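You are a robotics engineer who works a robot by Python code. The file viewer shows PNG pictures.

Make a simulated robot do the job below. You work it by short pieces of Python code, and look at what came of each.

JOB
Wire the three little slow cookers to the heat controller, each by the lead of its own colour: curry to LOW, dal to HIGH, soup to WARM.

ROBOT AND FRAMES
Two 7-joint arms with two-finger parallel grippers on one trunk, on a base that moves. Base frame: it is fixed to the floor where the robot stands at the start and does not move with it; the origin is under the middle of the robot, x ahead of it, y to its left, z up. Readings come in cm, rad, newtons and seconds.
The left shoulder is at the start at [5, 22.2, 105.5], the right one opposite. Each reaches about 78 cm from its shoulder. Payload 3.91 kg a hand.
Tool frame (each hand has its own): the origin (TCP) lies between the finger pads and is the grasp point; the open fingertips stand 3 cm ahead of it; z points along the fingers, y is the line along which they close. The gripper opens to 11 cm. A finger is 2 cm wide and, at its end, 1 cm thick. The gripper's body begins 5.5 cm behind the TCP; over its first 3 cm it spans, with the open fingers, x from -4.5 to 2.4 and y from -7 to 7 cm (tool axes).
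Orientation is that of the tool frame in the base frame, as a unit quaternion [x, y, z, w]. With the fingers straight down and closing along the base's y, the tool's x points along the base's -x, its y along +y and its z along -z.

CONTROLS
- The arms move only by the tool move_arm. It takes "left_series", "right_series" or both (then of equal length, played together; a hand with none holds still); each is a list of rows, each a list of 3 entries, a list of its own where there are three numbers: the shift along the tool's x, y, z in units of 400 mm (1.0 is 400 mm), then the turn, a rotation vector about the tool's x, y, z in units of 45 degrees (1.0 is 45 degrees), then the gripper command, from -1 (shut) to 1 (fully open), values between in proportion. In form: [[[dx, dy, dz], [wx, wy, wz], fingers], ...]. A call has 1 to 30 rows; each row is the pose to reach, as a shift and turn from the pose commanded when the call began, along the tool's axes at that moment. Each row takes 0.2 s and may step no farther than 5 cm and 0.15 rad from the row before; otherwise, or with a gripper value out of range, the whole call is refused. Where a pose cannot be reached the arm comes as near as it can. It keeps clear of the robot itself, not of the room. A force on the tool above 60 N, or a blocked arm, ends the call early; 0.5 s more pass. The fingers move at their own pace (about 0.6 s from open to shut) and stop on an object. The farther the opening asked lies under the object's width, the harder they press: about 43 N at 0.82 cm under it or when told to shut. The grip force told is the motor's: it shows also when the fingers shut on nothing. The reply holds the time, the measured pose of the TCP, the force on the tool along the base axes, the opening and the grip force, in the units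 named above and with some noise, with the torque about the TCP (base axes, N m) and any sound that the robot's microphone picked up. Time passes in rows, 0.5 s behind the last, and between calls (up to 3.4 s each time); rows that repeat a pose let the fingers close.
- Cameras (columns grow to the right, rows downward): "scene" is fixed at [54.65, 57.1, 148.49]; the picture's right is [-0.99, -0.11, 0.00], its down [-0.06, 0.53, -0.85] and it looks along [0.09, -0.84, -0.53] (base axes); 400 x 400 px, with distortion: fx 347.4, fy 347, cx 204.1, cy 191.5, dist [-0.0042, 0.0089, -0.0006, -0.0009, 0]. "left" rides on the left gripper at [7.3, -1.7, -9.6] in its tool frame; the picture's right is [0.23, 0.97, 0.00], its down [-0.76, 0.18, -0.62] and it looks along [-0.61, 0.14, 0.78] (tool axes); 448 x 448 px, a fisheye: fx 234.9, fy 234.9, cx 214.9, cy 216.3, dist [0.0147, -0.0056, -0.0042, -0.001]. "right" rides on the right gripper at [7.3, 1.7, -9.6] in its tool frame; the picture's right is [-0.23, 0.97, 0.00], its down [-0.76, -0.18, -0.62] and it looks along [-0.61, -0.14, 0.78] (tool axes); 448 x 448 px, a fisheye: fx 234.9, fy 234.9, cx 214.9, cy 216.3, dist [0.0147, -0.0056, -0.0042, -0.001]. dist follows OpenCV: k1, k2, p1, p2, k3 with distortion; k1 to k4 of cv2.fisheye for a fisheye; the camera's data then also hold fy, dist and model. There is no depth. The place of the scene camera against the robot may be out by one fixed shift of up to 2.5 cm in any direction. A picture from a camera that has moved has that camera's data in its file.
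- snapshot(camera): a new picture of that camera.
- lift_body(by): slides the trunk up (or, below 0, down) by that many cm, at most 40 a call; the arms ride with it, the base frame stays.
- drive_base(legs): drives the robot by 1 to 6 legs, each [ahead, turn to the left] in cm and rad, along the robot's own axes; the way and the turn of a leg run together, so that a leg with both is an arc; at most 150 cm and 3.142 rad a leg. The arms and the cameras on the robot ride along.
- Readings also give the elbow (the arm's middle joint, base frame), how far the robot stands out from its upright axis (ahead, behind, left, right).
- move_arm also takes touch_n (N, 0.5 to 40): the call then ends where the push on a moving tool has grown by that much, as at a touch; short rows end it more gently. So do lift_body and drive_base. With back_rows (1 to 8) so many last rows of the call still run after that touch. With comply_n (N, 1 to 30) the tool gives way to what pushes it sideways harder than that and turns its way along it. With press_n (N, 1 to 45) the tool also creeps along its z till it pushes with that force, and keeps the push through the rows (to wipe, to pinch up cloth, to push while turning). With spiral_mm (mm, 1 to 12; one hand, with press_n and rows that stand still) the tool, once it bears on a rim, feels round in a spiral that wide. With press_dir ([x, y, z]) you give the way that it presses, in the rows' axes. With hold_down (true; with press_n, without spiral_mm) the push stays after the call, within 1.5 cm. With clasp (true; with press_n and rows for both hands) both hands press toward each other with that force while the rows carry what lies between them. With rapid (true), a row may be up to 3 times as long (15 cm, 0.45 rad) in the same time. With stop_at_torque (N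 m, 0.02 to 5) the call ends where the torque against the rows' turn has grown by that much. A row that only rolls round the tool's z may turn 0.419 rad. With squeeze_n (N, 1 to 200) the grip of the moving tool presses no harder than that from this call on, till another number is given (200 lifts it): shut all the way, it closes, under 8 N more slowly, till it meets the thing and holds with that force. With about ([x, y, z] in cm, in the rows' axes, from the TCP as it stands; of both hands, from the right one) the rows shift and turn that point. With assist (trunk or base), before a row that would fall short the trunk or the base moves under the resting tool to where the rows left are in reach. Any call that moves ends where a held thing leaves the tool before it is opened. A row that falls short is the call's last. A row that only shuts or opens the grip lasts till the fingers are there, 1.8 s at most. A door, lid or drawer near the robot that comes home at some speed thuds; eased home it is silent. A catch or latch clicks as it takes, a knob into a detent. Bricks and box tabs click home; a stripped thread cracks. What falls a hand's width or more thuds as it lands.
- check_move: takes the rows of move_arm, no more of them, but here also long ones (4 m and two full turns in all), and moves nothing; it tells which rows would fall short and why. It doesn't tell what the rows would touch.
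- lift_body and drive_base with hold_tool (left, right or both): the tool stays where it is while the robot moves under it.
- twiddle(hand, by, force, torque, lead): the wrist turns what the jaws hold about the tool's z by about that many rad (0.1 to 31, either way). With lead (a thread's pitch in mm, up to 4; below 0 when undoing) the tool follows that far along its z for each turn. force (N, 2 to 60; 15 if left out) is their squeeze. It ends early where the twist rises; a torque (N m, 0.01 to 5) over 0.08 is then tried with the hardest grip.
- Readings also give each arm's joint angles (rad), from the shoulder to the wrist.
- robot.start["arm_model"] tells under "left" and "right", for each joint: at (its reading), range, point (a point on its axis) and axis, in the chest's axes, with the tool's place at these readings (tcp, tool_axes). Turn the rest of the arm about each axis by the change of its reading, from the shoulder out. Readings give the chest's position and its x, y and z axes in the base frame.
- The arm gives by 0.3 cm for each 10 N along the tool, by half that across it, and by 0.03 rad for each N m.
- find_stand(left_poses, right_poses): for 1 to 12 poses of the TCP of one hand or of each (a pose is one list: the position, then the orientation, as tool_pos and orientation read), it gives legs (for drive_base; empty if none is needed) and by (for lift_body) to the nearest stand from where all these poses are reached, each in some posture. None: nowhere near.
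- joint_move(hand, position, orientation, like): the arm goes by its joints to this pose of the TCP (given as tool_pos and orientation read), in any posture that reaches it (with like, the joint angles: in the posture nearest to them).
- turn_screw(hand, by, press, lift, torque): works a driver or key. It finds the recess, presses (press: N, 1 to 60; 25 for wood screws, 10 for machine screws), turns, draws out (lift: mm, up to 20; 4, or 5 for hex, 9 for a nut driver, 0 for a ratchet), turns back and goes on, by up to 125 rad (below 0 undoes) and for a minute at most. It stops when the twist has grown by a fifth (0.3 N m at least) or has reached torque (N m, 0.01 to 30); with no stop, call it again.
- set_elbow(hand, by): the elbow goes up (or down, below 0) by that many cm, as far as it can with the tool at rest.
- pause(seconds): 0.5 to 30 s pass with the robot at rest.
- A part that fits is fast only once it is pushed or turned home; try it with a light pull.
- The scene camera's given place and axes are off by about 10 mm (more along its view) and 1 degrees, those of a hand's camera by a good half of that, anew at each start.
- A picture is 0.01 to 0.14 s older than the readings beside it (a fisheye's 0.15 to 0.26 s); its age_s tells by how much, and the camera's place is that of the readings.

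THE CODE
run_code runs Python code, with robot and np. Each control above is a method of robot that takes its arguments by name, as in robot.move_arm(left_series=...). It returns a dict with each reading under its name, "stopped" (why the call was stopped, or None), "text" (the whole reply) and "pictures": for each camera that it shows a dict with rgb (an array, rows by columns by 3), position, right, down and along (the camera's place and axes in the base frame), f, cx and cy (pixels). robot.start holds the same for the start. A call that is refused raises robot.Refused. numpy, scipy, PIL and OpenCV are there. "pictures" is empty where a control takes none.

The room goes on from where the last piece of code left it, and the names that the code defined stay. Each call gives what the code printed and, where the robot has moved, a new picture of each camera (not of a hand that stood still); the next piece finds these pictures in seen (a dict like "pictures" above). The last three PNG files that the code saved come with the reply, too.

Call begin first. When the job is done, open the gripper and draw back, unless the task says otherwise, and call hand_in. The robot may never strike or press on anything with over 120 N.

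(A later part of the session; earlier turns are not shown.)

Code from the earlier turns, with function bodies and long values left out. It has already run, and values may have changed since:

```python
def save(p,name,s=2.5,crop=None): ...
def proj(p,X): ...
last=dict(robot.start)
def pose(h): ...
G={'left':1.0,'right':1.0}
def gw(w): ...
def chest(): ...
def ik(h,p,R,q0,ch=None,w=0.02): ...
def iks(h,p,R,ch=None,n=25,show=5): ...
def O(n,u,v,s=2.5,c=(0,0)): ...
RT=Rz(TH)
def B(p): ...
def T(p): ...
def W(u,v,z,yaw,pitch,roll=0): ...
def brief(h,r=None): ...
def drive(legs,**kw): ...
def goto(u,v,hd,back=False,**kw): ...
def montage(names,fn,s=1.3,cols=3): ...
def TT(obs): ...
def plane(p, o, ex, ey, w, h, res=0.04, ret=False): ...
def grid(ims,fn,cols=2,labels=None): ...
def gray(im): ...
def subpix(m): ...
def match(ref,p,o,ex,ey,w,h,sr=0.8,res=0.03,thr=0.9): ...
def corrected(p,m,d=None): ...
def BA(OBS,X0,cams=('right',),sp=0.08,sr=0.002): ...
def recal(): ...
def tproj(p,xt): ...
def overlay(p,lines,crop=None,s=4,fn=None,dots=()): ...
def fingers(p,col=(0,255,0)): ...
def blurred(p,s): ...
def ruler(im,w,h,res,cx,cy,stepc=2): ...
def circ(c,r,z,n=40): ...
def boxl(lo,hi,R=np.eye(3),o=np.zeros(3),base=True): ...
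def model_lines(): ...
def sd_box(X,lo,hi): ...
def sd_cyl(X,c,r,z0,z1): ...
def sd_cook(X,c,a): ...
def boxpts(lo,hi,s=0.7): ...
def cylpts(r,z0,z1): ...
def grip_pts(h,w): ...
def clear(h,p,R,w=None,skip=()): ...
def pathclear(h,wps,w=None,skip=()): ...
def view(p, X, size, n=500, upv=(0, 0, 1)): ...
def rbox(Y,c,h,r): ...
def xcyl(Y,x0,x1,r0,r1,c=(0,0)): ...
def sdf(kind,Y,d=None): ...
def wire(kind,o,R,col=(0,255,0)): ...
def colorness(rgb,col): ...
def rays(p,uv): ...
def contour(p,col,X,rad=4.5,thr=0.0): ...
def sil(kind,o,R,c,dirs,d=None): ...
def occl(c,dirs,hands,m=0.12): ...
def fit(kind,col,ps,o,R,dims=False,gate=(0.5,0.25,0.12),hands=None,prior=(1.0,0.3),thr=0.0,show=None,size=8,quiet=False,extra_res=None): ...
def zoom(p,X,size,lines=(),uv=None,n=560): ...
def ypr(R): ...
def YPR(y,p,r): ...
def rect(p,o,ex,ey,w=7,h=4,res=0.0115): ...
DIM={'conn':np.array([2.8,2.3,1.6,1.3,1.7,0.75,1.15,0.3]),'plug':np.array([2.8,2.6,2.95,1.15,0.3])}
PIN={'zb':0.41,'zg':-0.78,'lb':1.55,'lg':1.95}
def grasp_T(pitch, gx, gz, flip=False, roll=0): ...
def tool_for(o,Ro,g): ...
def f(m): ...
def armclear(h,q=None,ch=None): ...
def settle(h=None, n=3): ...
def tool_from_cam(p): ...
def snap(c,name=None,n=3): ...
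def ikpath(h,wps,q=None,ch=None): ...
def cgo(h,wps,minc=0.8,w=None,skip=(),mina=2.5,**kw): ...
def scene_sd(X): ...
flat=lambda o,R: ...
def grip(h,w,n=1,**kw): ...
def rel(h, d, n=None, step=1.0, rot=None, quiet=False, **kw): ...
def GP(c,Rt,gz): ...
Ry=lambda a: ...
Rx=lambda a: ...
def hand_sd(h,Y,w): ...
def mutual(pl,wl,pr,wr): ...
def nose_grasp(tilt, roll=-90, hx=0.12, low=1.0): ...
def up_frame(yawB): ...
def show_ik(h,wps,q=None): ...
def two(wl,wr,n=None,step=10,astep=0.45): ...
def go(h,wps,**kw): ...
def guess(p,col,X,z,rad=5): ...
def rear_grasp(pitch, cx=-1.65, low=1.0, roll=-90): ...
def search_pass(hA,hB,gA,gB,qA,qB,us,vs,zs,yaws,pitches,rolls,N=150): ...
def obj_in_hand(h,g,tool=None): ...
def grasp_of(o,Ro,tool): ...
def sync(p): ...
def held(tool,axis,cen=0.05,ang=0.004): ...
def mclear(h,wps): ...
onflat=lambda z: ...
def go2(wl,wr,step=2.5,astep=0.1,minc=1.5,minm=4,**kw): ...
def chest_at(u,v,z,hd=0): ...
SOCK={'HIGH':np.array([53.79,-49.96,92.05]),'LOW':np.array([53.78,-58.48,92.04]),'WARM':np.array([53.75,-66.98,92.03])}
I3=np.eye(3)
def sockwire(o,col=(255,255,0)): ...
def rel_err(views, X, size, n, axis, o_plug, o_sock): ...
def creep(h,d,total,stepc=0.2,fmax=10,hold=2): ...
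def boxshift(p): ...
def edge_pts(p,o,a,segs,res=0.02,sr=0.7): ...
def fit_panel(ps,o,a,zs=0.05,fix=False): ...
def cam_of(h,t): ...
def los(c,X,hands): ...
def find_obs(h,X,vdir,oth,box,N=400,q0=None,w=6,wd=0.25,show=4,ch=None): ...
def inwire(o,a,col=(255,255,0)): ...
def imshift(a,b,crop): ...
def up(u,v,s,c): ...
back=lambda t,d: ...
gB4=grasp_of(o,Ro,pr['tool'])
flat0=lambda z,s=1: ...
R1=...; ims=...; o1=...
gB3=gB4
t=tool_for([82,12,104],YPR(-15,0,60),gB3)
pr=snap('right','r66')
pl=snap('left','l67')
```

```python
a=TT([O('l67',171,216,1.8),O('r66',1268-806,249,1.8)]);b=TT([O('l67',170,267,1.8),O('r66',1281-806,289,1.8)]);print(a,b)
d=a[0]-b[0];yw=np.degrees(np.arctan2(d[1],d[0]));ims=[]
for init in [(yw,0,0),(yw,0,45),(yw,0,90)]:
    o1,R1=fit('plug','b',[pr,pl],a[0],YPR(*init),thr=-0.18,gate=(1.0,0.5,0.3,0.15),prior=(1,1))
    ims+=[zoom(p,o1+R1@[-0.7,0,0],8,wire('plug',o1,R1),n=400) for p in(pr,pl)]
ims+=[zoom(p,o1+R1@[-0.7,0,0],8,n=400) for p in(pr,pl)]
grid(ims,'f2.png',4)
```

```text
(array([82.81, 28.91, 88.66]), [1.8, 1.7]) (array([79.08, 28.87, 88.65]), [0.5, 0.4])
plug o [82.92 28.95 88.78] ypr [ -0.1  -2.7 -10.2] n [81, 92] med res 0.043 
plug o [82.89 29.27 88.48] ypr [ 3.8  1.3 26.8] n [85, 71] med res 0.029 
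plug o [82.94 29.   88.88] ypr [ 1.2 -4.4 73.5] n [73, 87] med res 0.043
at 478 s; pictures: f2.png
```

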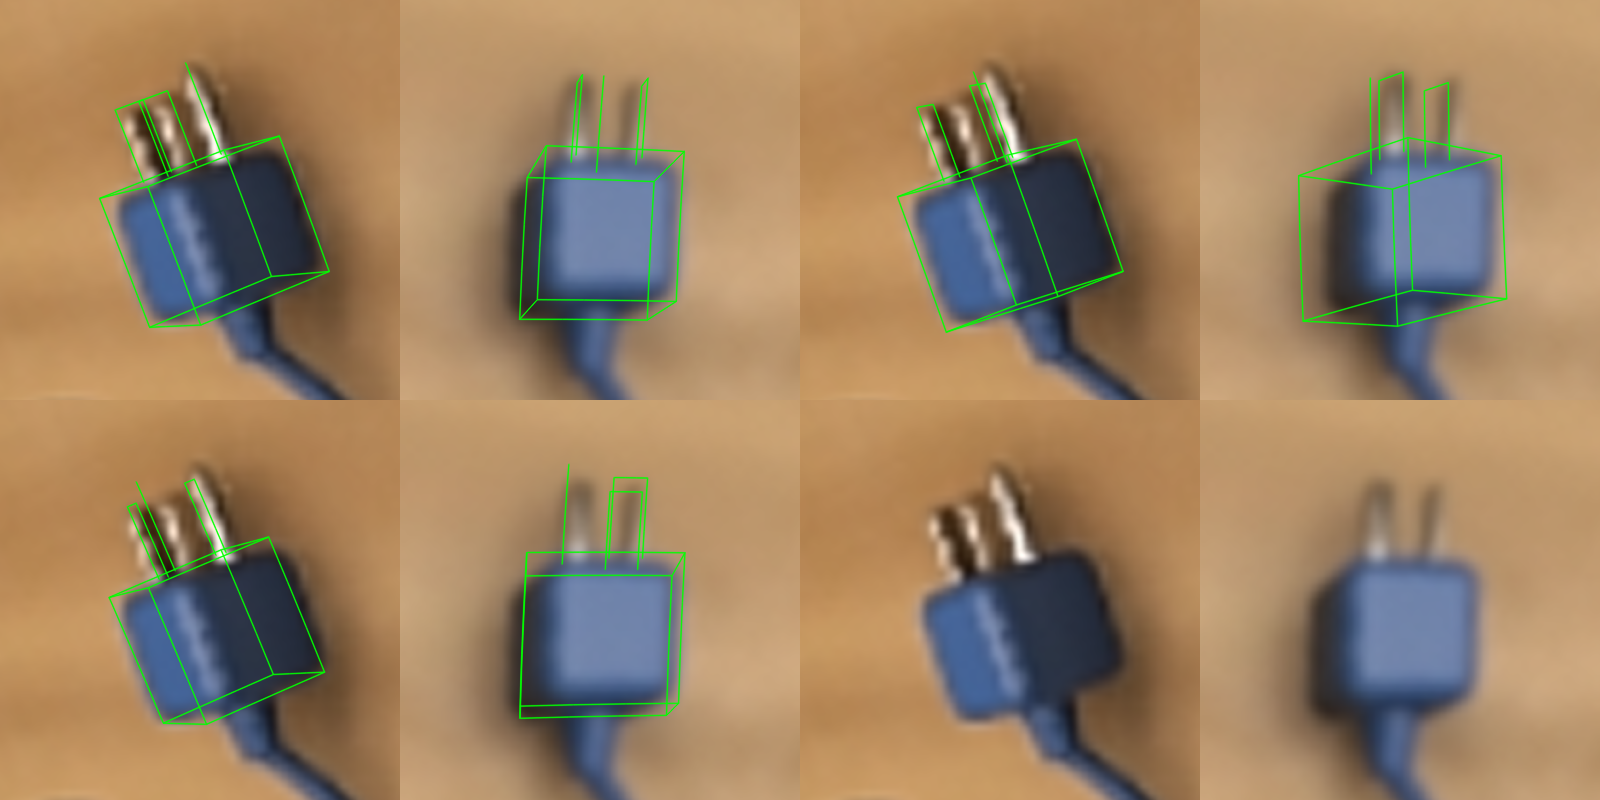

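```python
bp,Rbp=fit('plug','b',[pr,pl],[82.9,29,88.5],YPR(1,0,0),thr=-0.18,gate=(0.5,0.3,0.15),extra_res=flat0(88.475))
for pit in (40,50,60,70):
    g=rear_grasp(pit,-0.35,low=1.05,roll=0);tP=tool_for(bp,Rbp,g)
    print('pitch',pit,T(tP[0]).round(1),clear('left',*tP,w=4)[:3],mutual(tP,4,pose('right'),2.3)[:1],mutual((tP[0]+[0,0,6],tP[1]),4,pose('right'),2.3)[:1])
    show_ik('left',[(tP[0]+[0,0,8],tP[1]),tP])
    ts=tool_for(SOCK['WARM'],I3,g);print('  sock',clear('left',*ts,w=2.6)[:3])
    for bu,bv in((0,-75),(10,-70)):
        print('  base',bu,bv);iks('left',*ts,ch=chest_at(bu,bv,chest()[0][2]),n=14,show=2)
```

```text
plug o [82.9  29.06 88.52] ypr [1. 0. 0.] n [67, 75] med res 0.036 
pitch 40 [79.6 29.  90.2] [(0.47, 'fing', 'table'), (3.26, 'motor', 'table'), (3.99, 'wrist', 'rods')] [(11.66, 'body', 'fing')] [(9.18, 'body', 'fing')]
left err 0.00 min margin 0.00 arm (3.1, 'rods') end [ 1.32  0.43 -1.99  1.68 -2.86  1.15  1.86]
  sock [(0.4, 'fing', 'box'), (3.98, 'fing', 'table'), (6.05, 'body', 'box')]
  base 0 -75
0.67 [ 0.969  0.523 -1.485  1.847  0.143 -1.335 -1.68 ] [ 11.734 -46.593 108.941]
0.67 [ 0.91   0.517 -1.415  1.847  0.117 -1.342 -1.734] [ 10.947 -46.465 107.722]
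  base 10 -70
0.46 [ 0.09   0.09  -0.828  2.057 -0.501 -1.438 -2.37 ] [  1.695 -50.261  94.42 ]
0.46 [ 0.156  0.147 -0.891  2.057 -0.46  -1.479 -2.291] [  3.955 -49.4    94.837]
pitch 50 [79.9 29.  90.4] [(0.47, 'fing', 'table'), (4.74, 'motor', 'table'), (5.22, 'wrist', 'rods')] [(10.65, 'body', 'fing')] [(8.46, 'body', 'fing')]
left err 0.00 min margin 0.23 arm (4.4, 'rods') end [ 1.26  0.46 -1.8   1.63 -2.64  1.13  1.58]
  sock [(0.4, 'fing', 'box'), (3.98, 'fing', 'table'), (4.96, 'body', 'box')]
  base 0 -75
0.71 [ 1.283  0.502 -1.747  1.8    0.522 -1.252 -1.574] [ 14.971 -48.365 115.954]
0.68 [ 1.4    0.476 -1.89   1.8    0.572 -1.195 -1.474] [ 15.678 -49.318 118.701]
  base 10 -70
0.44 [ 1.557  0.238 -2.129  2.04   0.607 -1.383 -1.029] [ 26.839 -55.149 122.49 ]
0.30 [ 0.048 -0.105 -0.653  2.04  -0.449 -1.545 -2.628] [ -1.182 -55.113  94.59 ]
pitch 60 [80.2 29.  90.6] [(0.47, 'fing', 'table'), (6.09, 'motor', 'table'), (7.14, 'body', 'table')] [(9.55, 'body', 'fing')] [(7.87, 'body', 'fing')]
left err 0.00 min margin 0.45 arm (6.7, 'rods') end [ 1.34  0.43 -1.81  1.54 -2.34  1.1   1.43]
  sock [(0.4, 'fing', 'box'), (3.81, 'body', 'box'), (3.98, 'fing', 'table')]
  base 0 -75
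0.71 [ 1.447  0.458 -1.861  1.711  0.851 -1.156 -1.641] [ 15.913 -49.946 119.981]
0.69 [ 1.457  0.456 -1.874  1.711  0.856 -1.148 -1.634] [ 15.95  -50.036 120.239]
  base 10 -70
0.49 [ 1.446  0.338 -1.921  1.983 -2.376  1.375  1.843] [ 26.931 -52.254 119.7  ]
0.46 [ 1.168  0.394 -1.638  1.983  0.618 -1.55  -1.51 ] [ 25.143 -50.028 112.765]
pitch 70 [80.6 29.  90.6] [(0.47, 'fing', 'table'), (7.27, 'motor', 'table'), (7.98, 'body', 'table')] [(8.98, 'body', 'fing')] [(7.6, 'body', 'fing')]
left err 0.00 min margin 0.48 arm (9.7, 'rods') end [ 1.38  0.38 -1.81  1.41 -2.05  1.1   1.23]
  sock [(0.4, 'fing', 'box'), (2.64, 'body', 'box'), (3.98, 'fing', 'table')]
  base 0 -75
0.74 [ 1.336  0.445 -1.646  1.581  1.019 -1.272 -1.9  ] [ 15.45  -50.248 117.35 ]
0.73 [ 1.476  0.423 -1.837  1.581  1.123 -1.155 -1.832] [ 16.037 -51.055 120.781]
  base 10 -70
0.61 [ 1.36   0.373 -1.753  1.891 -2.197  1.399  1.623] [ 26.624 -51.17  117.65 ]
0.46 [ 1.158  0.387 -1.535  1.891  0.822 -1.549 -1.642] [ 25.097 -50.214 112.652]
at 478 s; pictures: none, as the robot has not moved
```

```python
gQ=rear_grasp(60,-0.35,low=1.05,roll=0);tP=tool_for(bp,Rbp,gQ)
wps=[(tP[0]+B([-2,3,15]),tP[1]),(tP[0]+[0,0,3.8],tP[1])]
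print(mclear('left',wps));G['left']=gw(4.0)
cgo('left',wps,w=4,g=gw(4.0))
settle(n=2)
pl=snap('left','l68');pr=snap('right','r67')
bp,Rbp=fit('plug','b',[pl,pr],bp,Rbp,thr=-0.18,gate=(0.5,0.3,0.15),extra_res=flat0(88.475),show='f.png')
```

```text
(8.24, 'body', 'fing')
left T [80.22 29.17 94.46] yaw 1.4 pitch 59.9 ytilt -0.1 F [ 0.7 -0.5 -0.2] Tq [-0.01  0.02  0.  ] w 3.95 0.1 q [ 1.4   0.46 -1.79  1.61 -2.28  1.16  1.41] elb [ 59.  54. 119.] stop None
plug o [82.79 29.2  88.57] ypr [2.2 0.  0.1] n [171, 65] med res 0.043
at 482 s; pictures: scene, left, f.png
```

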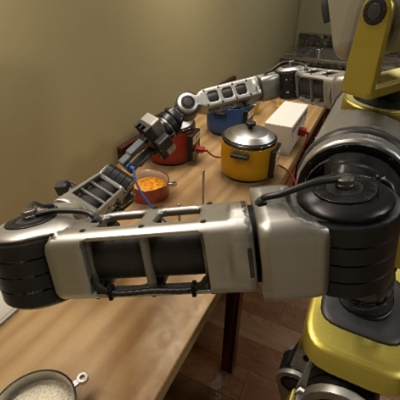

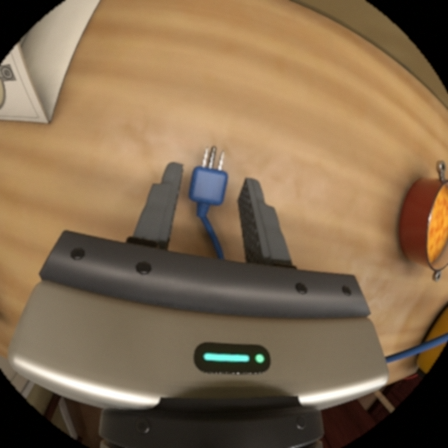

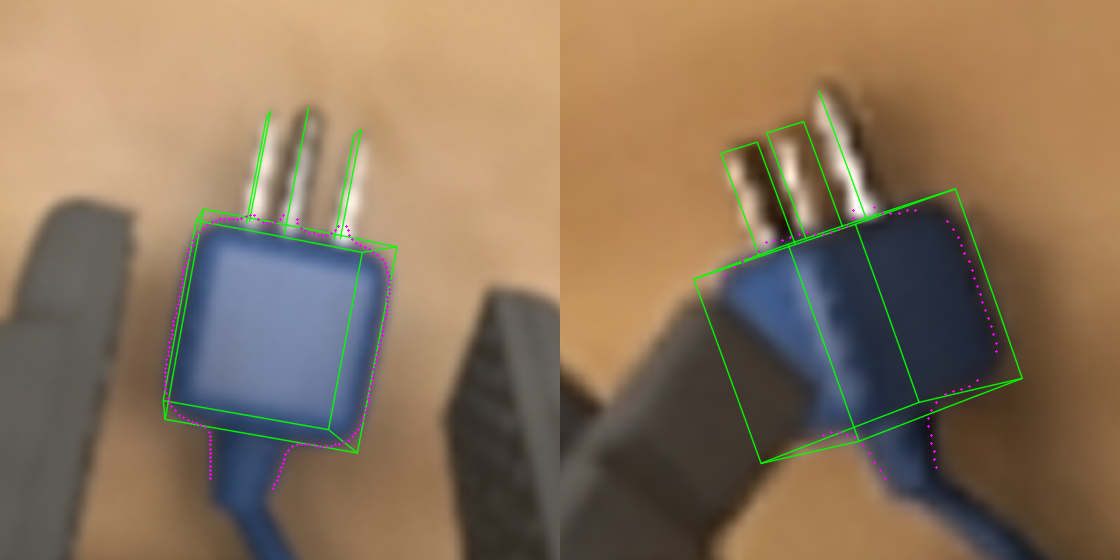

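```python
sync(pl);bp[2]=88.5;Rbp=YPR(1.5,0,0);tP=tool_for(bp,Rbp,gQ)
go('left',[(tP[0]+[0,0,2.5],tP[1]),tP],step=0.4,touch_n=3)
grip('left',0,n=2);brief('left')
assert 2.4<last['left_width']<2.75
rel('left',[0,0,4],step=0.8)
settle(n=2)
pl=snap('left','l69');pr=snap('right','r68')
o,Ro=fit('plug','b',[pl,pr],*obj_in_hand('left',gQ,pl['tool']),gate=(0.4,0.2,0.12),prior=(0.3,0.1),thr=-0.1,extra_res=held(pl['tool'],1),show='f.png')
gQ1=grasp_of(o,Ro,pl['tool']);print(gQ[0],gQ1,np.degrees(np.arcsin(-gQ1[1][2,2])))
```

```text
left T [80.15 29.08 90.43] yaw 1.4 pitch 59.9 ytilt -0.1 F [ 0.1 -0.2 -0.5] Tq [ 0.01 -0.01  0.05] w 3.95 0.0 q [ 1.34  0.43 -1.83  1.54 -2.34  1.09  1.44] elb [ 59.  53. 117.] stop None
left T [80.23 29.15 90.59] yaw 1.4 pitch 60.2 ytilt -0.2 F [0.1 0.5 0. ] Tq [ 0.05  0.01 -0.02] w 2.69 43.0 q [ 1.34  0.43 -1.83  1.54 -2.33  1.09  1.44] elb [ 59.  53. 117.] stop None
left T [80.18 29.13 94.53] yaw 1.4 pitch 60.2 ytilt -0.2 F [-0.1 -0.6 -0.5] Tq [-0.    0.01 -0.01] w 2.69 43.2 q [ 1.41  0.46 -1.78  1.61 -2.27  1.16  1.41] elb [ 59.  54. 119.] stop None
plug o [82.75 29.18 92.28] ypr [1.4 3.7 0.1] n [121, 23] med res 0.028 
[-2.716  0.     2.048] (array([-2.775,  0.048,  2.143]), array([[ 0.834, -0.   ,  0.551],
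       [-0.   , -1.   , -0.   ],
       [ 0.551,  0.   , -0.834]])) 56.53548419309606
at 488 s; pictures: scene, left, f.png
```

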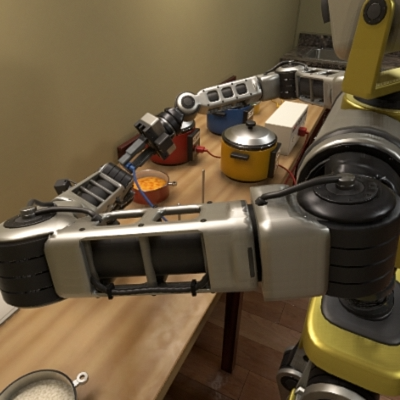

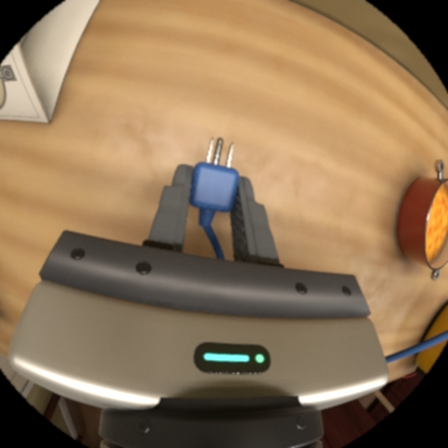

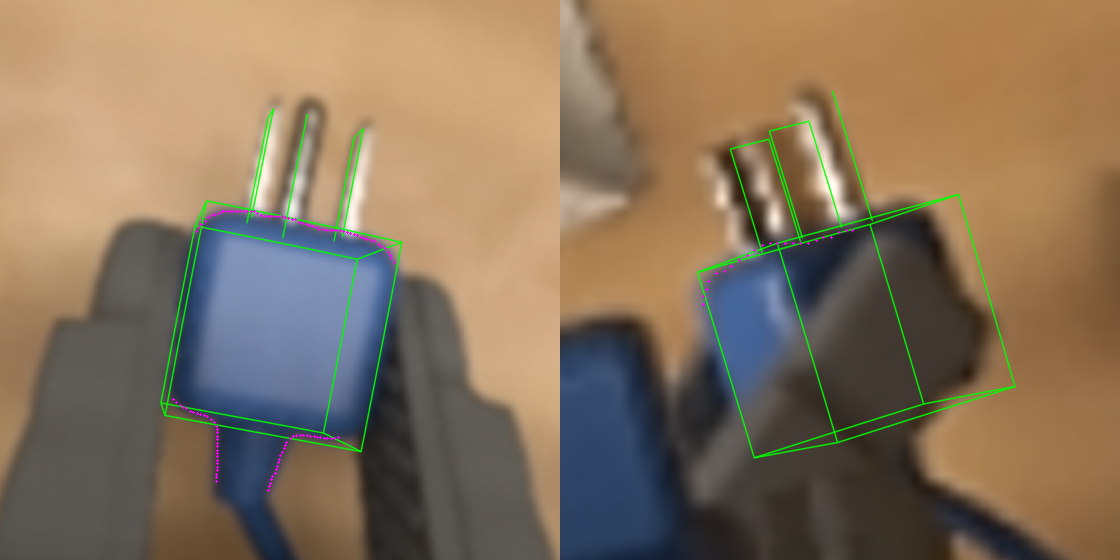

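```python
gQ1=(np.array([-2.70,0.0,2.02]),gQ[1].copy())
zc=chest()[0][2];print(zc)
ts=tool_for(SOCK['WARM'],I3,gQ1);ts3=tool_for(SOCK['WARM']+np.array([-3,0,0]),I3,gQ1);ts9=tool_for(SOCK['WARM']+np.array([-9,0,0]),I3,gQ1)
qL=np.array([1.446,0.338,-1.921,1.983,-2.376,1.375,1.843])
for bu,bv in((0,-60),(5,-55),(0,-50),(5,-65),(-5,-55)):
    ch=chest_at(bu,bv,zc)
    print('base',bu,bv,[ (ik('left',*t,qL,ch,w=0.05)[0].round(2),round(ik('left',*t,qL,ch,w=0.05)[1],2)) for t in (ts9,ts)])
ch=chest_at(0,-58,zc)
ob=find_obs('right',SOCK['WARM']+np.array([-1,0,0]),[0.45,0.85,-0.2],[(ts3,2.7),(ts,2.7)],[(35,55),(-92,-72),(88,104),(10,90),(0,40),(-30,30)],q0=np.array([1.5,0.9,-1.6,2.0,1.0,-1.0,-2.0]),w=2.3,ch=ch,show=6)
```

```text
124.24
base 0 -60 [(array([ 1.4 ,  0.01, -1.86,  1.66, -2.3 ,  1.4 ,  1.82]), np.float64(0.0)), (array([ 1.4 , -0.02, -1.82,  1.32, -2.23,  1.23,  1.55]), np.float64(0.0))]
base 5 -55 [(array([ 1.31, -0.15, -1.82,  1.62, -2.35,  1.54,  1.89]), np.float64(0.0)), (array([ 1.36, -0.15, -1.8 ,  1.33, -2.27,  1.34,  1.66]), np.float64(0.0))]
base 0 -50 [(array([ 1.29, -0.31, -1.77,  1.25, -2.32,  1.43,  1.69]), np.float64(0.0)), (array([ 1.33, -0.4 , -1.78,  0.82, -2.19,  1.21,  1.41]), np.float64(0.0))]
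base 5 -65 [(array([ 1.4 ,  0.16, -1.9 ,  1.97, -2.38,  1.5 ,  1.96]), np.float64(0.0)), (array([ 1.43,  0.17, -1.87,  1.68, -2.3 ,  1.3 ,  1.72]), np.float64(0.0))]
base -5 -55 [(array([ 1.38, -0.16, -1.82,  1.29, -2.24,  1.31,  1.64]), np.float64(0.0)), (array([ 1.34, -0.28, -1.76,  0.8 , -2.16,  1.13,  1.28]), np.float64(0.0))]
20.4 [ 43. -73.  89.  72.   6.   7.] dist 18.7 dir [ 0.54  0.8  -0.27] [ 0.94  0.9  -1.84  1.39  0.44  0.84 -2.5 ] (9.7, 'table') 3.35
21.6 [ 43. -75.  91.  87.  15.  28.] dist 18.1 dir [ 0.29  0.88 -0.38] [ 1.28  0.86 -2.17  1.34  0.26  0.98 -1.92] (7.9, 'table') 4.32
22.5 [ 44. -76.  90.  75.  25.   6.] dist 18.9 dir [ 0.42  0.79 -0.44] [ 1.33  0.96 -2.17  1.53  0.25  0.62 -2.24] (11.1, 'table') 4.89
23.1 [ 44. -77.  90.  66.   4.   9.] dist 22.4 dir [ 0.44  0.86 -0.25] [ 0.89  0.98 -1.76  1.39  0.48  0.87 -2.48] (10.6, 'table') 5.45
23.1 [ 51. -81.  91.  18.   3.  -9.] dist 21.2 dir [ 0.48  0.81 -0.33] [ 0.9   0.94 -1.83  1.63 -1.25 -0.89 -0.78] (14.0, 'table') 5.36
23.1 [ 53. -79.  92.  29.  16. -27.] dist 18.1 dir [ 0.38  0.76 -0.53] [ 1.13  0.97 -1.92  1.66 -1.17 -0.51 -1.09] (12.6, 'table') 4.9
at 488 s; pictures: none, as the robot has not moved
```

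```python
pL,RL=pose('left');pR,RR=pose('right')
wl=[(pL+B([3,0,12]),RL),W(80,24,124,0,55),W(76,21,124,0,50)]
wr=[(pR+B([1,0,8]),RR),W(78,3,124,5,60,-25),W(74,0,124,15,40,0)]
for h,w in(('left',wl),('right',wr)):
    o=show_ik(h,w)
    for x in o[::2]: print('  ',x[0].round(2),round(x[1],2))
print(ypr(RT.T@RR))
```

```text
left err 0.00 min margin 0.41 arm (10.3, 'rods') end [ 1.92  0.29 -1.5   1.72 -1.9   1.59  1.41]
   [ 1.46  0.46 -1.76  1.61 -2.21  1.19  1.37] 0.0
   [ 1.56  0.46 -1.69  1.59 -2.09  1.26  1.27] 0.0
   [ 1.66  0.44 -1.63  1.59 -1.99  1.36  1.23] 0.0
   [ 1.78  0.4  -1.56  1.6  -1.92  1.46  1.24] 0.0
   [ 1.9   0.34 -1.49  1.55 -1.84  1.55  1.22] 0.0
   [ 1.92  0.29 -1.5   1.72 -1.9   1.59  1.41] 0.0
right err 0.00 min margin 0.34 arm (12.7, 'dal') end [ 2.1   1.11 -1.72  2.16  1.29 -1.11 -2.23]
   [ 1.41  0.86 -1.57  1.63  2.13 -0.54 -2.44] 0.0
   [ 1.53  0.85 -1.56  1.63  2.14 -0.62 -2.36] 0.0
   [ 1.77  0.83 -1.64  1.64  1.93 -0.91 -2.38] 0.0
   [ 1.97  0.78 -1.7   1.67  1.76 -1.17 -2.5 ] 0.0
   [ 2.13  0.74 -1.76  1.74  1.59 -1.36 -2.66] 0.0
   [ 2.1   1.11 -1.72  2.16  1.29 -1.11 -2.23] 0.0
[ -21.5   -3.7 -119.8]
at 488 s; pictures: none, as the robot has not moved
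```

```python
go2(wl[:1],wr[:1],step=1.5,touch_n=6)
ps=snap('scene','s62')
go2(wl[1:],wr[1:],step=2.0)
pl=snap('left','l70');pr=snap('right','r69')
save(ps,'s.png',2)
```

```text
left T [ 83.3   29.32 106.66] yaw 1.5 pitch 60.2 ytilt -0.1 F [ 0.3  0.1 -0.9] Tq [-0.01  0.01 -0.02] w 2.69 43.0 q [ 1.61  0.46 -1.66  1.57 -2.02  1.3   1.23] elb [ 59.  54. 125.] stop None
right T [ 80.87  10.61 113.32] yaw -15.0 pitch 82.5 ytilt -59.9 F [ 0.5  0.5 -0.9] Tq [-0.06 -0.02  0.03] w 2.25 42.9 q [ 1.51  0.86 -1.54  1.63  2.13 -0.64 -2.35] elb [ 52. -23. 123.] stop None
left T [ 75.85  20.92 123.85] yaw -0.2 pitch 50.0 ytilt 0.1 F [0.3 0.  0.3] Tq [ 0.03 -0.01  0.05] w 2.69 42.6 q [ 1.93  0.29 -1.51  1.72 -1.89  1.58  1.42] elb [ 59.  49. 134.] stop None
right T [ 74.28  -0.01 124.1 ] yaw 15.1 pitch 40.2 ytilt -0.3 F [-0.4 -0.7  0.1] Tq [0.04 0.03 0.02] w 2.25 42.8 q [ 2.12  1.1  -1.74  2.15  1.31 -1.1  -2.24] elb [ 44. -28. 132.] stop None
at 498 s; pictures: scene, right, left, s.png
```

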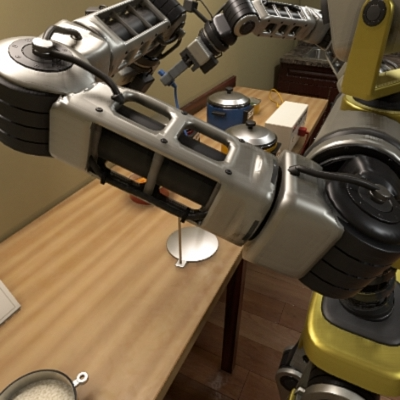

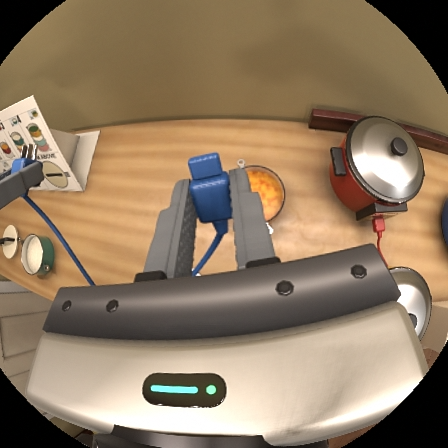

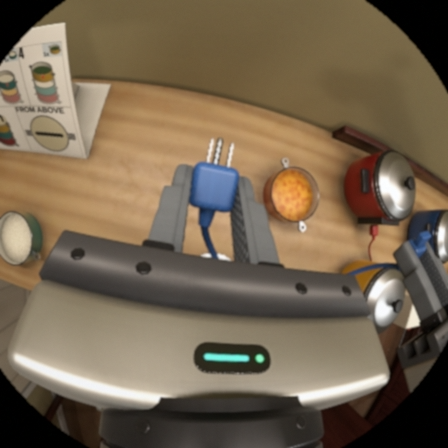

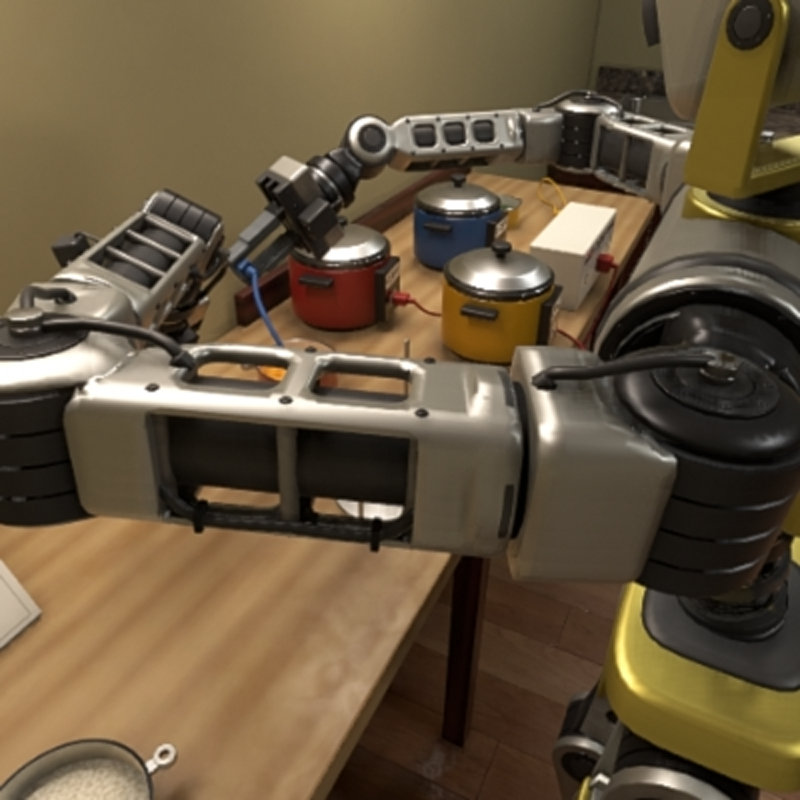

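```python
go2([W(76,21,130,0,45)],[W(74,-1,130,15,35)],step=2.0)
drive([[-30,0]])
ps=snap('scene','s63');save(ps,'s.png',2)
```

```text
left T [ 76.17  21.02 129.99] yaw 0.2 pitch 45.0 ytilt -0.2 F [ 0.4 -0.8 -0.4] Tq [ 0.   -0.01  0.02] w 2.69 43.6 q [ 2.03  0.27 -1.46  1.66 -1.88  1.63  1.36] elb [ 58.  49. 137.] stop None
right T [ 73.96  -1.15 129.94] yaw 15.2 pitch 34.8 ytilt -0.1 F [-0.2  0.8  0.3] Tq [ 0.02  0.01 -0.05] w 2.25 43.1 q [ 2.19  1.13 -1.66  2.12  1.38 -1.14 -2.31] elb [ 43. -28. 132.] stop None
stop None
robot u,v,hd [-3.2 20.5] -0.6 chest [ -3.1  20.7 124.1] out [52.4, 29.3, 34.0, 54.6] [-48.3, 0.0]
at 502 s; pictures: scene, right, left, s.png
```

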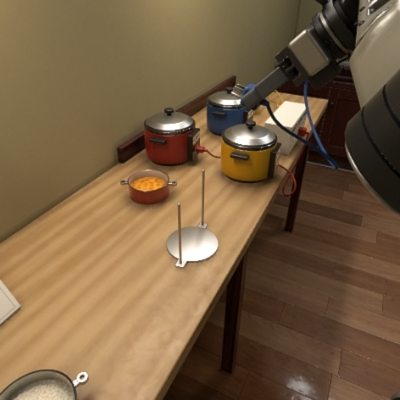

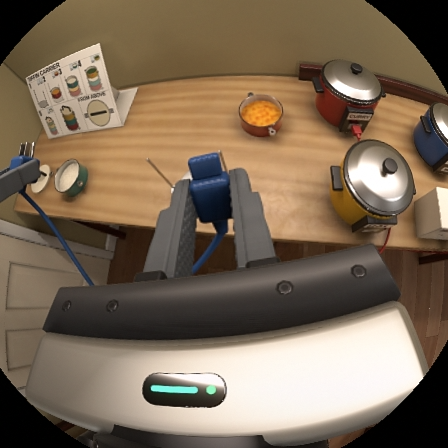

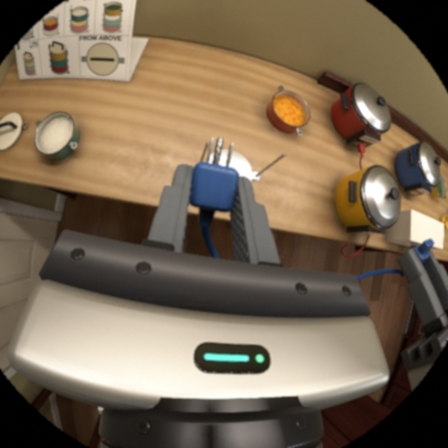

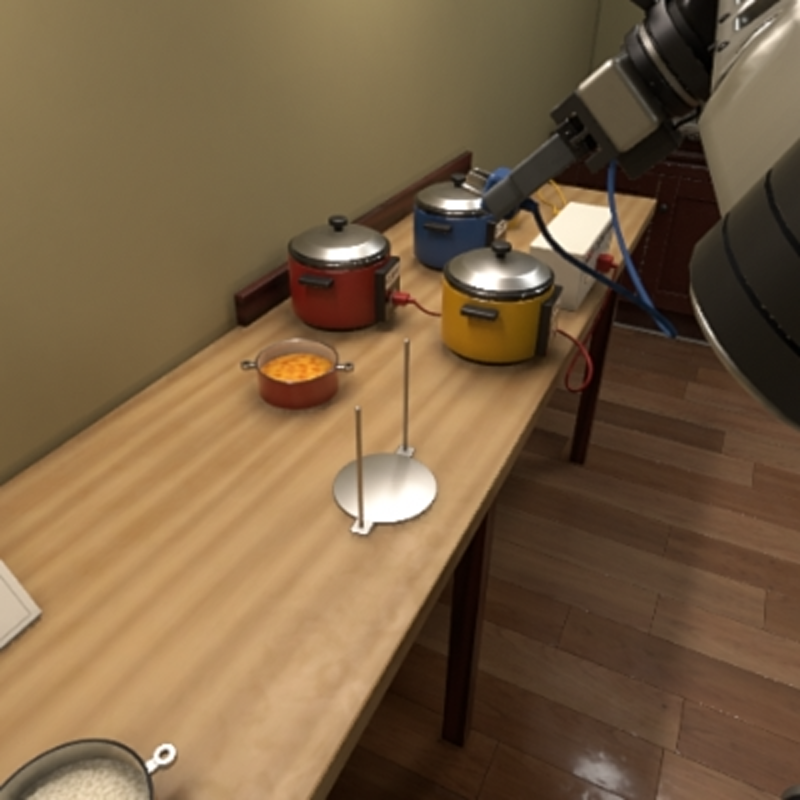

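```python
goto(0,-62,0)
settle(n=2)
pl=snap('left','l71');pr=snap('right','r70')
L=[]
for k in SOCK: L+=sockwire(np.array(SOCK[k]))
grid([zoom(p,np.array(SOCK['LOW']),34,L) for p in(pl,pr)],'f.png',2)
brief('left');brief('right')
```

```text
legs -87.54894138088176 82.53325860160191 87.755360716788
stop None
robot u,v,hd [  1.  -59.5] -0.2 chest [  1.1 -59.5 124. ] out [52.4, 29.3, 34.0, 54.6] [-48.3, 0.0]
left T [ 50.62 -58.88 130.03] yaw -0.0 pitch 45.0 ytilt -0.1 F [-0.1 -0.1 -0.2] Tq [-0.01 -0.    0.  ] w 2.69 42.8 q [ 2.03  0.28 -1.45  1.66 -1.88  1.63  1.36] elb [ 32. -31. 137.] stop None
right T [ 48.37 -81.05 129.88] yaw 15.1 pitch 34.9 ytilt -0.0 F [-0.   0.3 -0. ] Tq [0.04 0.01 0.02] w 2.25 43.2 q [ 2.19  1.13 -1.65  2.12  1.37 -1.14 -2.31] elb [  17. -108.  132.] stop None
at 515 s; pictures: scene, right, left, f.png
```

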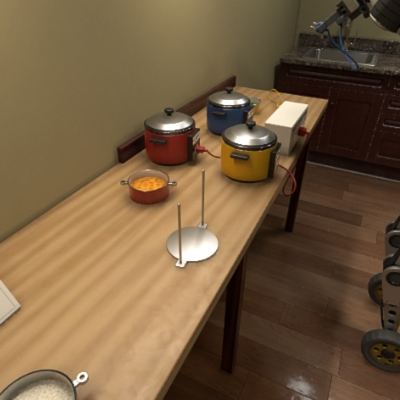

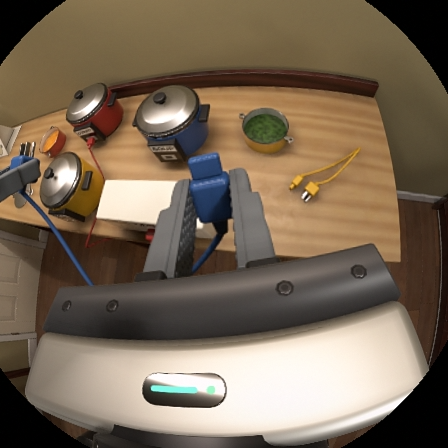

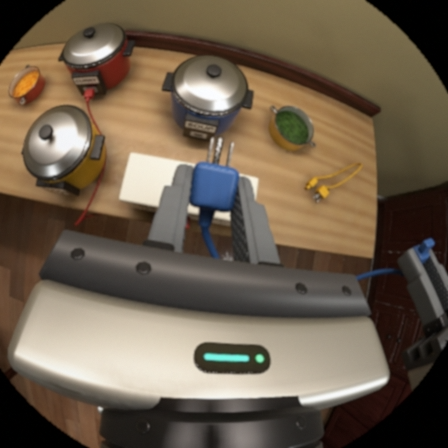

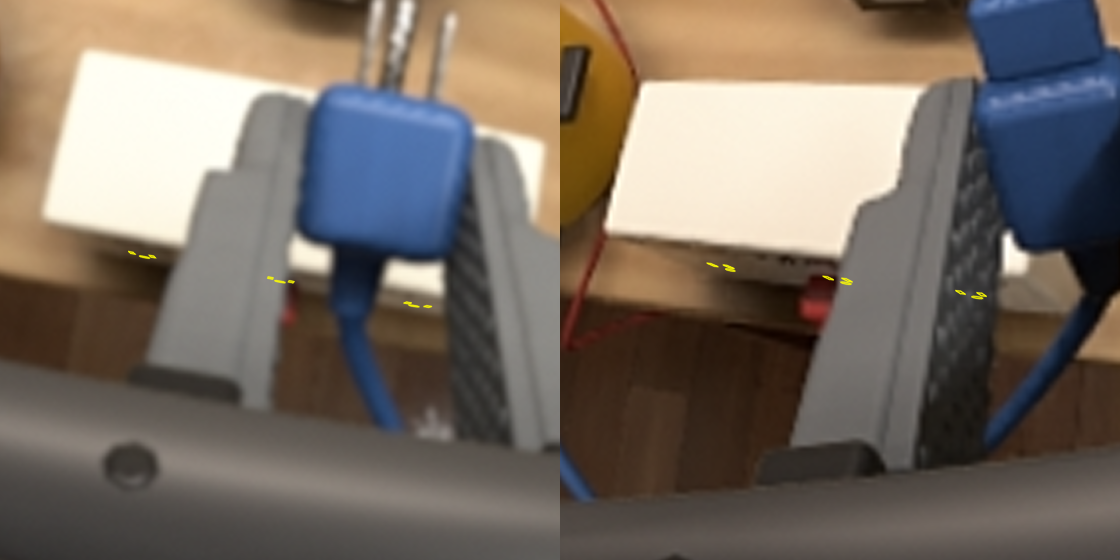

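```python
qR=np.array(last['right_joint angles'])
ob=find_obs('right',SOCK['WARM']+np.array([-1,0,0]),[0.45,0.8,-0.35],[(ts3,2.7),(ts,2.7),(ts9,2.7)],[(38,52),(-92,-72),(92,104),(10,60),(0,40),(-30,30)],q0=np.array([1.5,1.0,-1.8,1.8,0.5,-0.8,-2.0]),w=2.3,show=6)
for a in ob[:4]:
    print(a);o=show_ik('right',[W(44,-86,112,20,30),W(*a)]);print(min(abs(x[0][5]) for x in o))
show_ik('left',[W(42,-64,112,0,55),ts9,ts]);
```

```text
20.7 [ 51. -78.  92.  41.   4. -25.] dist 19.9 dir [ 0.48  0.78 -0.4 ] [ 0.94  0.95 -1.8   1.57 -1.85 -0.64 -0.58] (10.9, 'table') 4.89
22.4 [ 50. -77.  93.  33.  11. -15.] dist 19.7 dir [ 0.48  0.71 -0.51] [ 0.92  1.   -1.73  1.79 -1.27 -0.53 -0.97] (14.5, 'table') 2.91
22.7 [ 47. -75.  92.  57.  28. -17.] dist 18.4 dir [ 0.48  0.64 -0.6 ] [ 1.15  1.03 -1.84  1.78  0.13  0.12 -2.45] (14.3, 'table') 2.64
22.9 [ 49. -77.  93.  43.  10.   1.] dist 21.2 dir [ 0.4   0.79 -0.46] [ 0.35  0.95 -0.94  1.72  0.41  0.18 -2.67] (13.5, 'table') 2.96
23.0 [ 49. -78.  92.  49.  26. -11.] dist 19.8 dir [ 0.35  0.76 -0.55] [ 0.97  1.08 -1.62  1.75  0.21  0.08 -2.43] (14.0, 'table') 4.27
23.3 [ 51. -77.  94.  42.  13. -23.] dist 19.8 dir [ 0.42  0.71 -0.57] [ 0.44  0.95 -0.97  1.72  0.08  0.09 -2.72] (13.0, 'table') 3.14
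[ 51. -78.  92.  41.   4. -25.]
right err 0.00 min margin 0.11 arm (10.9, 'table') end [ 1.05  0.93 -1.94  1.57 -1.76 -0.7  -0.6 ]
0.40907615910127604
[ 50. -77.  93.  33.  11. -15.]
right err 0.00 min margin 0.11 arm (14.5, 'table') end [ 0.99  0.99 -1.82  1.79 -1.26 -0.57 -0.95]
0.4920285176993904
[ 47. -75.  92.  57.  28. -17.]
right err 0.00 min margin 0.11 arm (14.3, 'table') end [ 1.11  1.04 -1.79  1.78 -0.04  0.12 -2.28]
0.0016937940093452375
[ 49. -77.  93.  43.  10.   1.]
right err 0.00 min margin 0.11 arm (13.5, 'table') end [ 0.96  1.03 -1.76  1.72 -1.77 -0.47 -0.23]
0.28793148033415394
left err 0.00 min margin 0.37 arm (12.2, 'box') end [ 1.45 -0.03 -1.88  1.36 -2.19  1.22  1.61]
at 515 s; pictures: none, as the robot has not moved
```

```python
tR=W(48,-79,95,33,13,-15)
print(proj(cam_of('right',tR),B(SOCK['WARM'])),mutual(ts,2.7,tR,2.3)[:1],mutual(ts9,2.7,tR,2.3)[:1])
wl=[W(43,-62,118,0,52),W(41,-66,104,0,58),ts9];wr=[W(46,-84,118,22,25),W(46,-84,104,28,18,-10),tR]
show_ik('right',wr)
go2(wl,wr,minm=3)
settle(n=2)
pl=snap('left','l72');pr=snap('right','r71')
def look_plug(name,g,ps,size=12,fn='f.png'):
    o,Ro=obj_in_hand('left',g,ps[0]['tool']);S=np.array(SOCK[name]);X=(o+S)/2
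    grid([zoom(p,X,size,sockwire(S)+wire('plug',o,Ro)) for p in ps]+[zoom(p,X,size) for p in ps],fn,len(ps));print('plug',o.round(2),ypr(Ro),'sock',S);return o,Ro,X
o,Ro,X=look_plug('WARM',gQ1,[pl,pr],18)
```

```text
[143.816 141.4  ] [(3.48, 'body', 'fing')] [(2.55, 'body', 'body')]
right err 0.00 min margin 0.14 arm (17.5, 'table') end [ 1.04  1.12 -1.84  1.91 -1.21 -0.53 -1.  ]
Traceback (most recent call last):
  File "code132", line 5, in <module>
    go2(wl,wr,minm=3)
    ~~~^^^^^^^^^^^^^^
  File "code73", line 14, in go2
    if m[0]<minm: raise RuntimeError('hands too close %s'%(m,))
                  ^^^^^^^^^^^^^^^^^^^^^^^^^^^^^^^^^^^^^^^^^^^^^
RuntimeError: hands too close (2.55, 'body', 'body')
at 515 s; pictures: none, as the robot has not moved
```

```python
tR=W(48.5,-81,95,33,13,-15)
wr=[W(46,-84,118,22,25),W(46,-85,104,28,18,-10),tR]
go2(wl,wr,minm=3)
settle(n=2)
pl=snap('left','l72');pr=snap('right','r71')
def look_plug(name,g,ps,size=12,fn='f.png'):
    o,Ro=obj_in_hand('left',g,ps[0]['tool']);S=np.array(SOCK[name]);X=(o+S)/2
    grid([zoom(p,X,size,sockwire(S)+wire('plug',o,Ro)) for p in ps]+[zoom(p,X,size) for p in ps],fn,len(ps));print('plug',o.round(2),ypr(Ro),'sock',S);return o,Ro,X
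o,Ro,X=look_plug('WARM',gQ1,[pl,pr],18)
```

```text
left T [ 41.91 -66.93  93.95] yaw -0.1 pitch 59.7 ytilt -0.1 F [ 0.  -0.3 -0.9] Tq [-0.02 -0.01  0.  ] w 2.69 42.6 q [ 1.44 -0.02 -1.9   1.68 -2.27  1.4   1.89] elb [ 36. -40. 120.] stop None
right T [ 48.23 -81.    95.08] yaw 36.6 pitch 13.3 ytilt 14.4 F [-0.1  0.5  0.4] Tq [0.01 0.05 0.02] w 2.25 43.0 q [ 1.04  1.16 -1.84  1.87 -1.35 -0.5  -0.85] elb [  17. -108.  117.] stop None
plug [ 44.49 -66.97  92.14] [ 0.  -0.1  0.1] sock [ 53.75 -66.98  92.03]
at 520 s; pictures: scene, right, left, f.png
```

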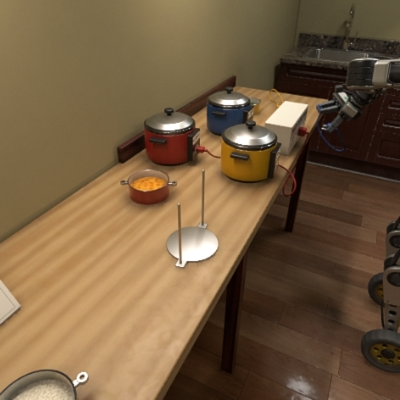

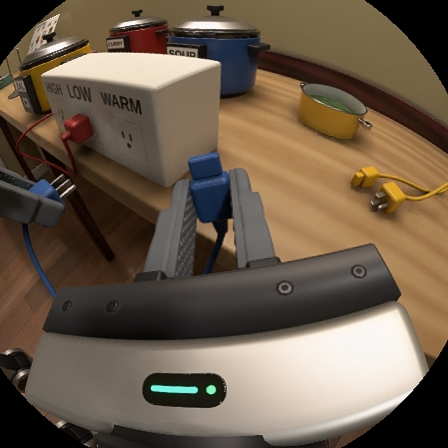

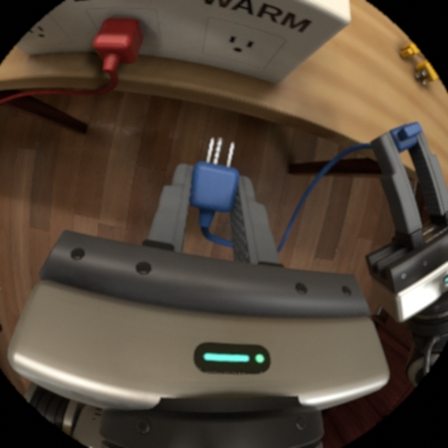

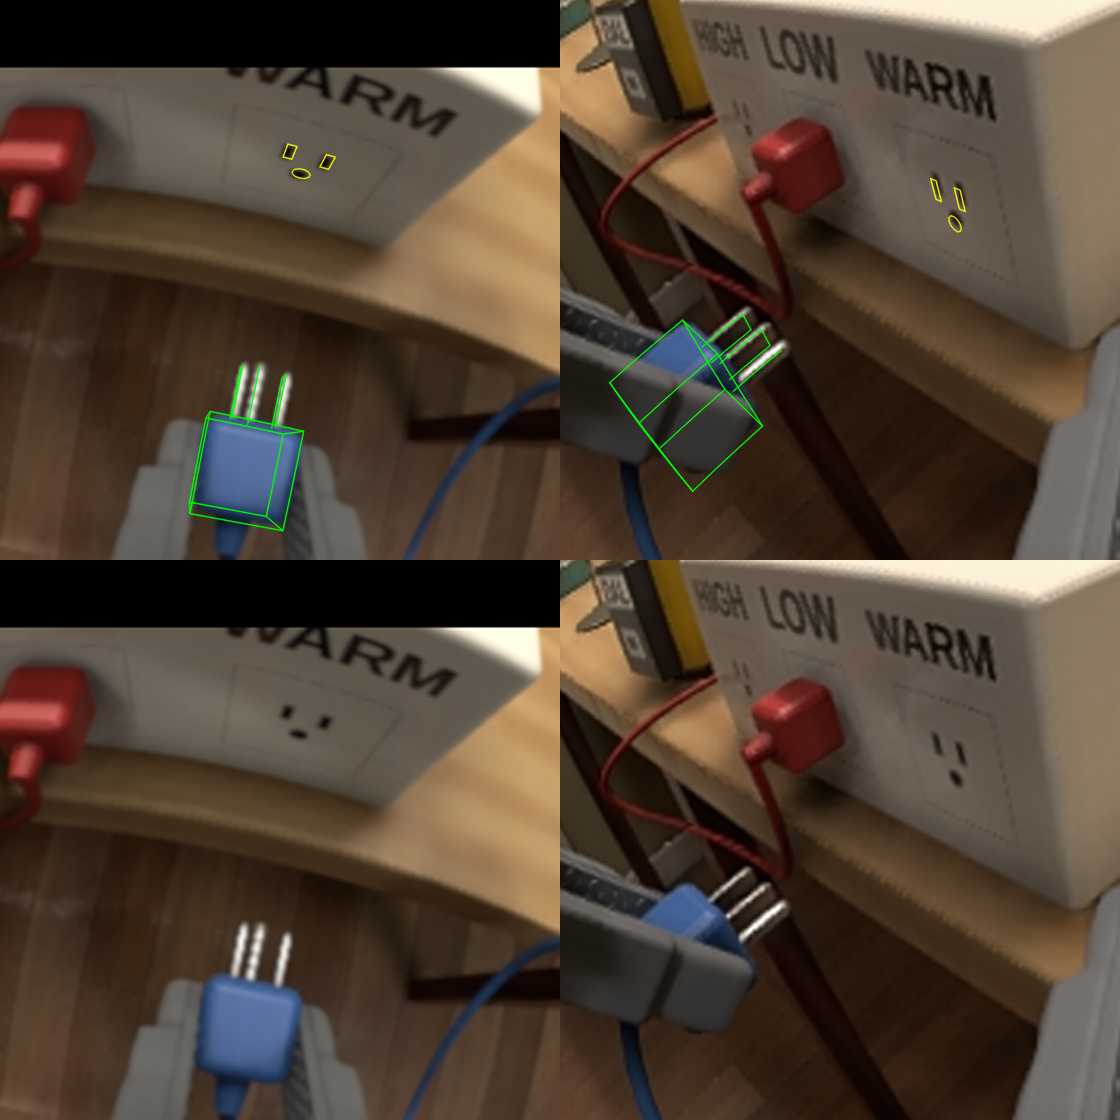

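```python
sync(pl);S=np.array(SOCK['WARM'])
go('left',[tool_for(S+[-2.8,0.05,0.05],I3,gQ1)],step=1.0,touch_n=3)
settle(n=2)
pl=snap('left','l73');pr=snap('right','r72')
o,Ro,X=look_plug('WARM',gQ1,[pl,pr],7)
```

```text
left T [ 48.41 -66.92  94.19] yaw 0.0 pitch 60.3 ytilt 0.1 F [ 0.5 -0.1 -1.1] Tq [-0.02 -0.05  0.  ] w 2.69 43.1 q [ 1.45 -0.02 -1.89  1.46 -2.21  1.26  1.69] elb [ 36. -40. 120.] stop None
plug [ 51.19 -67.06  92.13] [-0.1  0.3 -0. ] sock [ 53.75 -66.98  92.03]
at 524 s; pictures: scene, left, f.png
```

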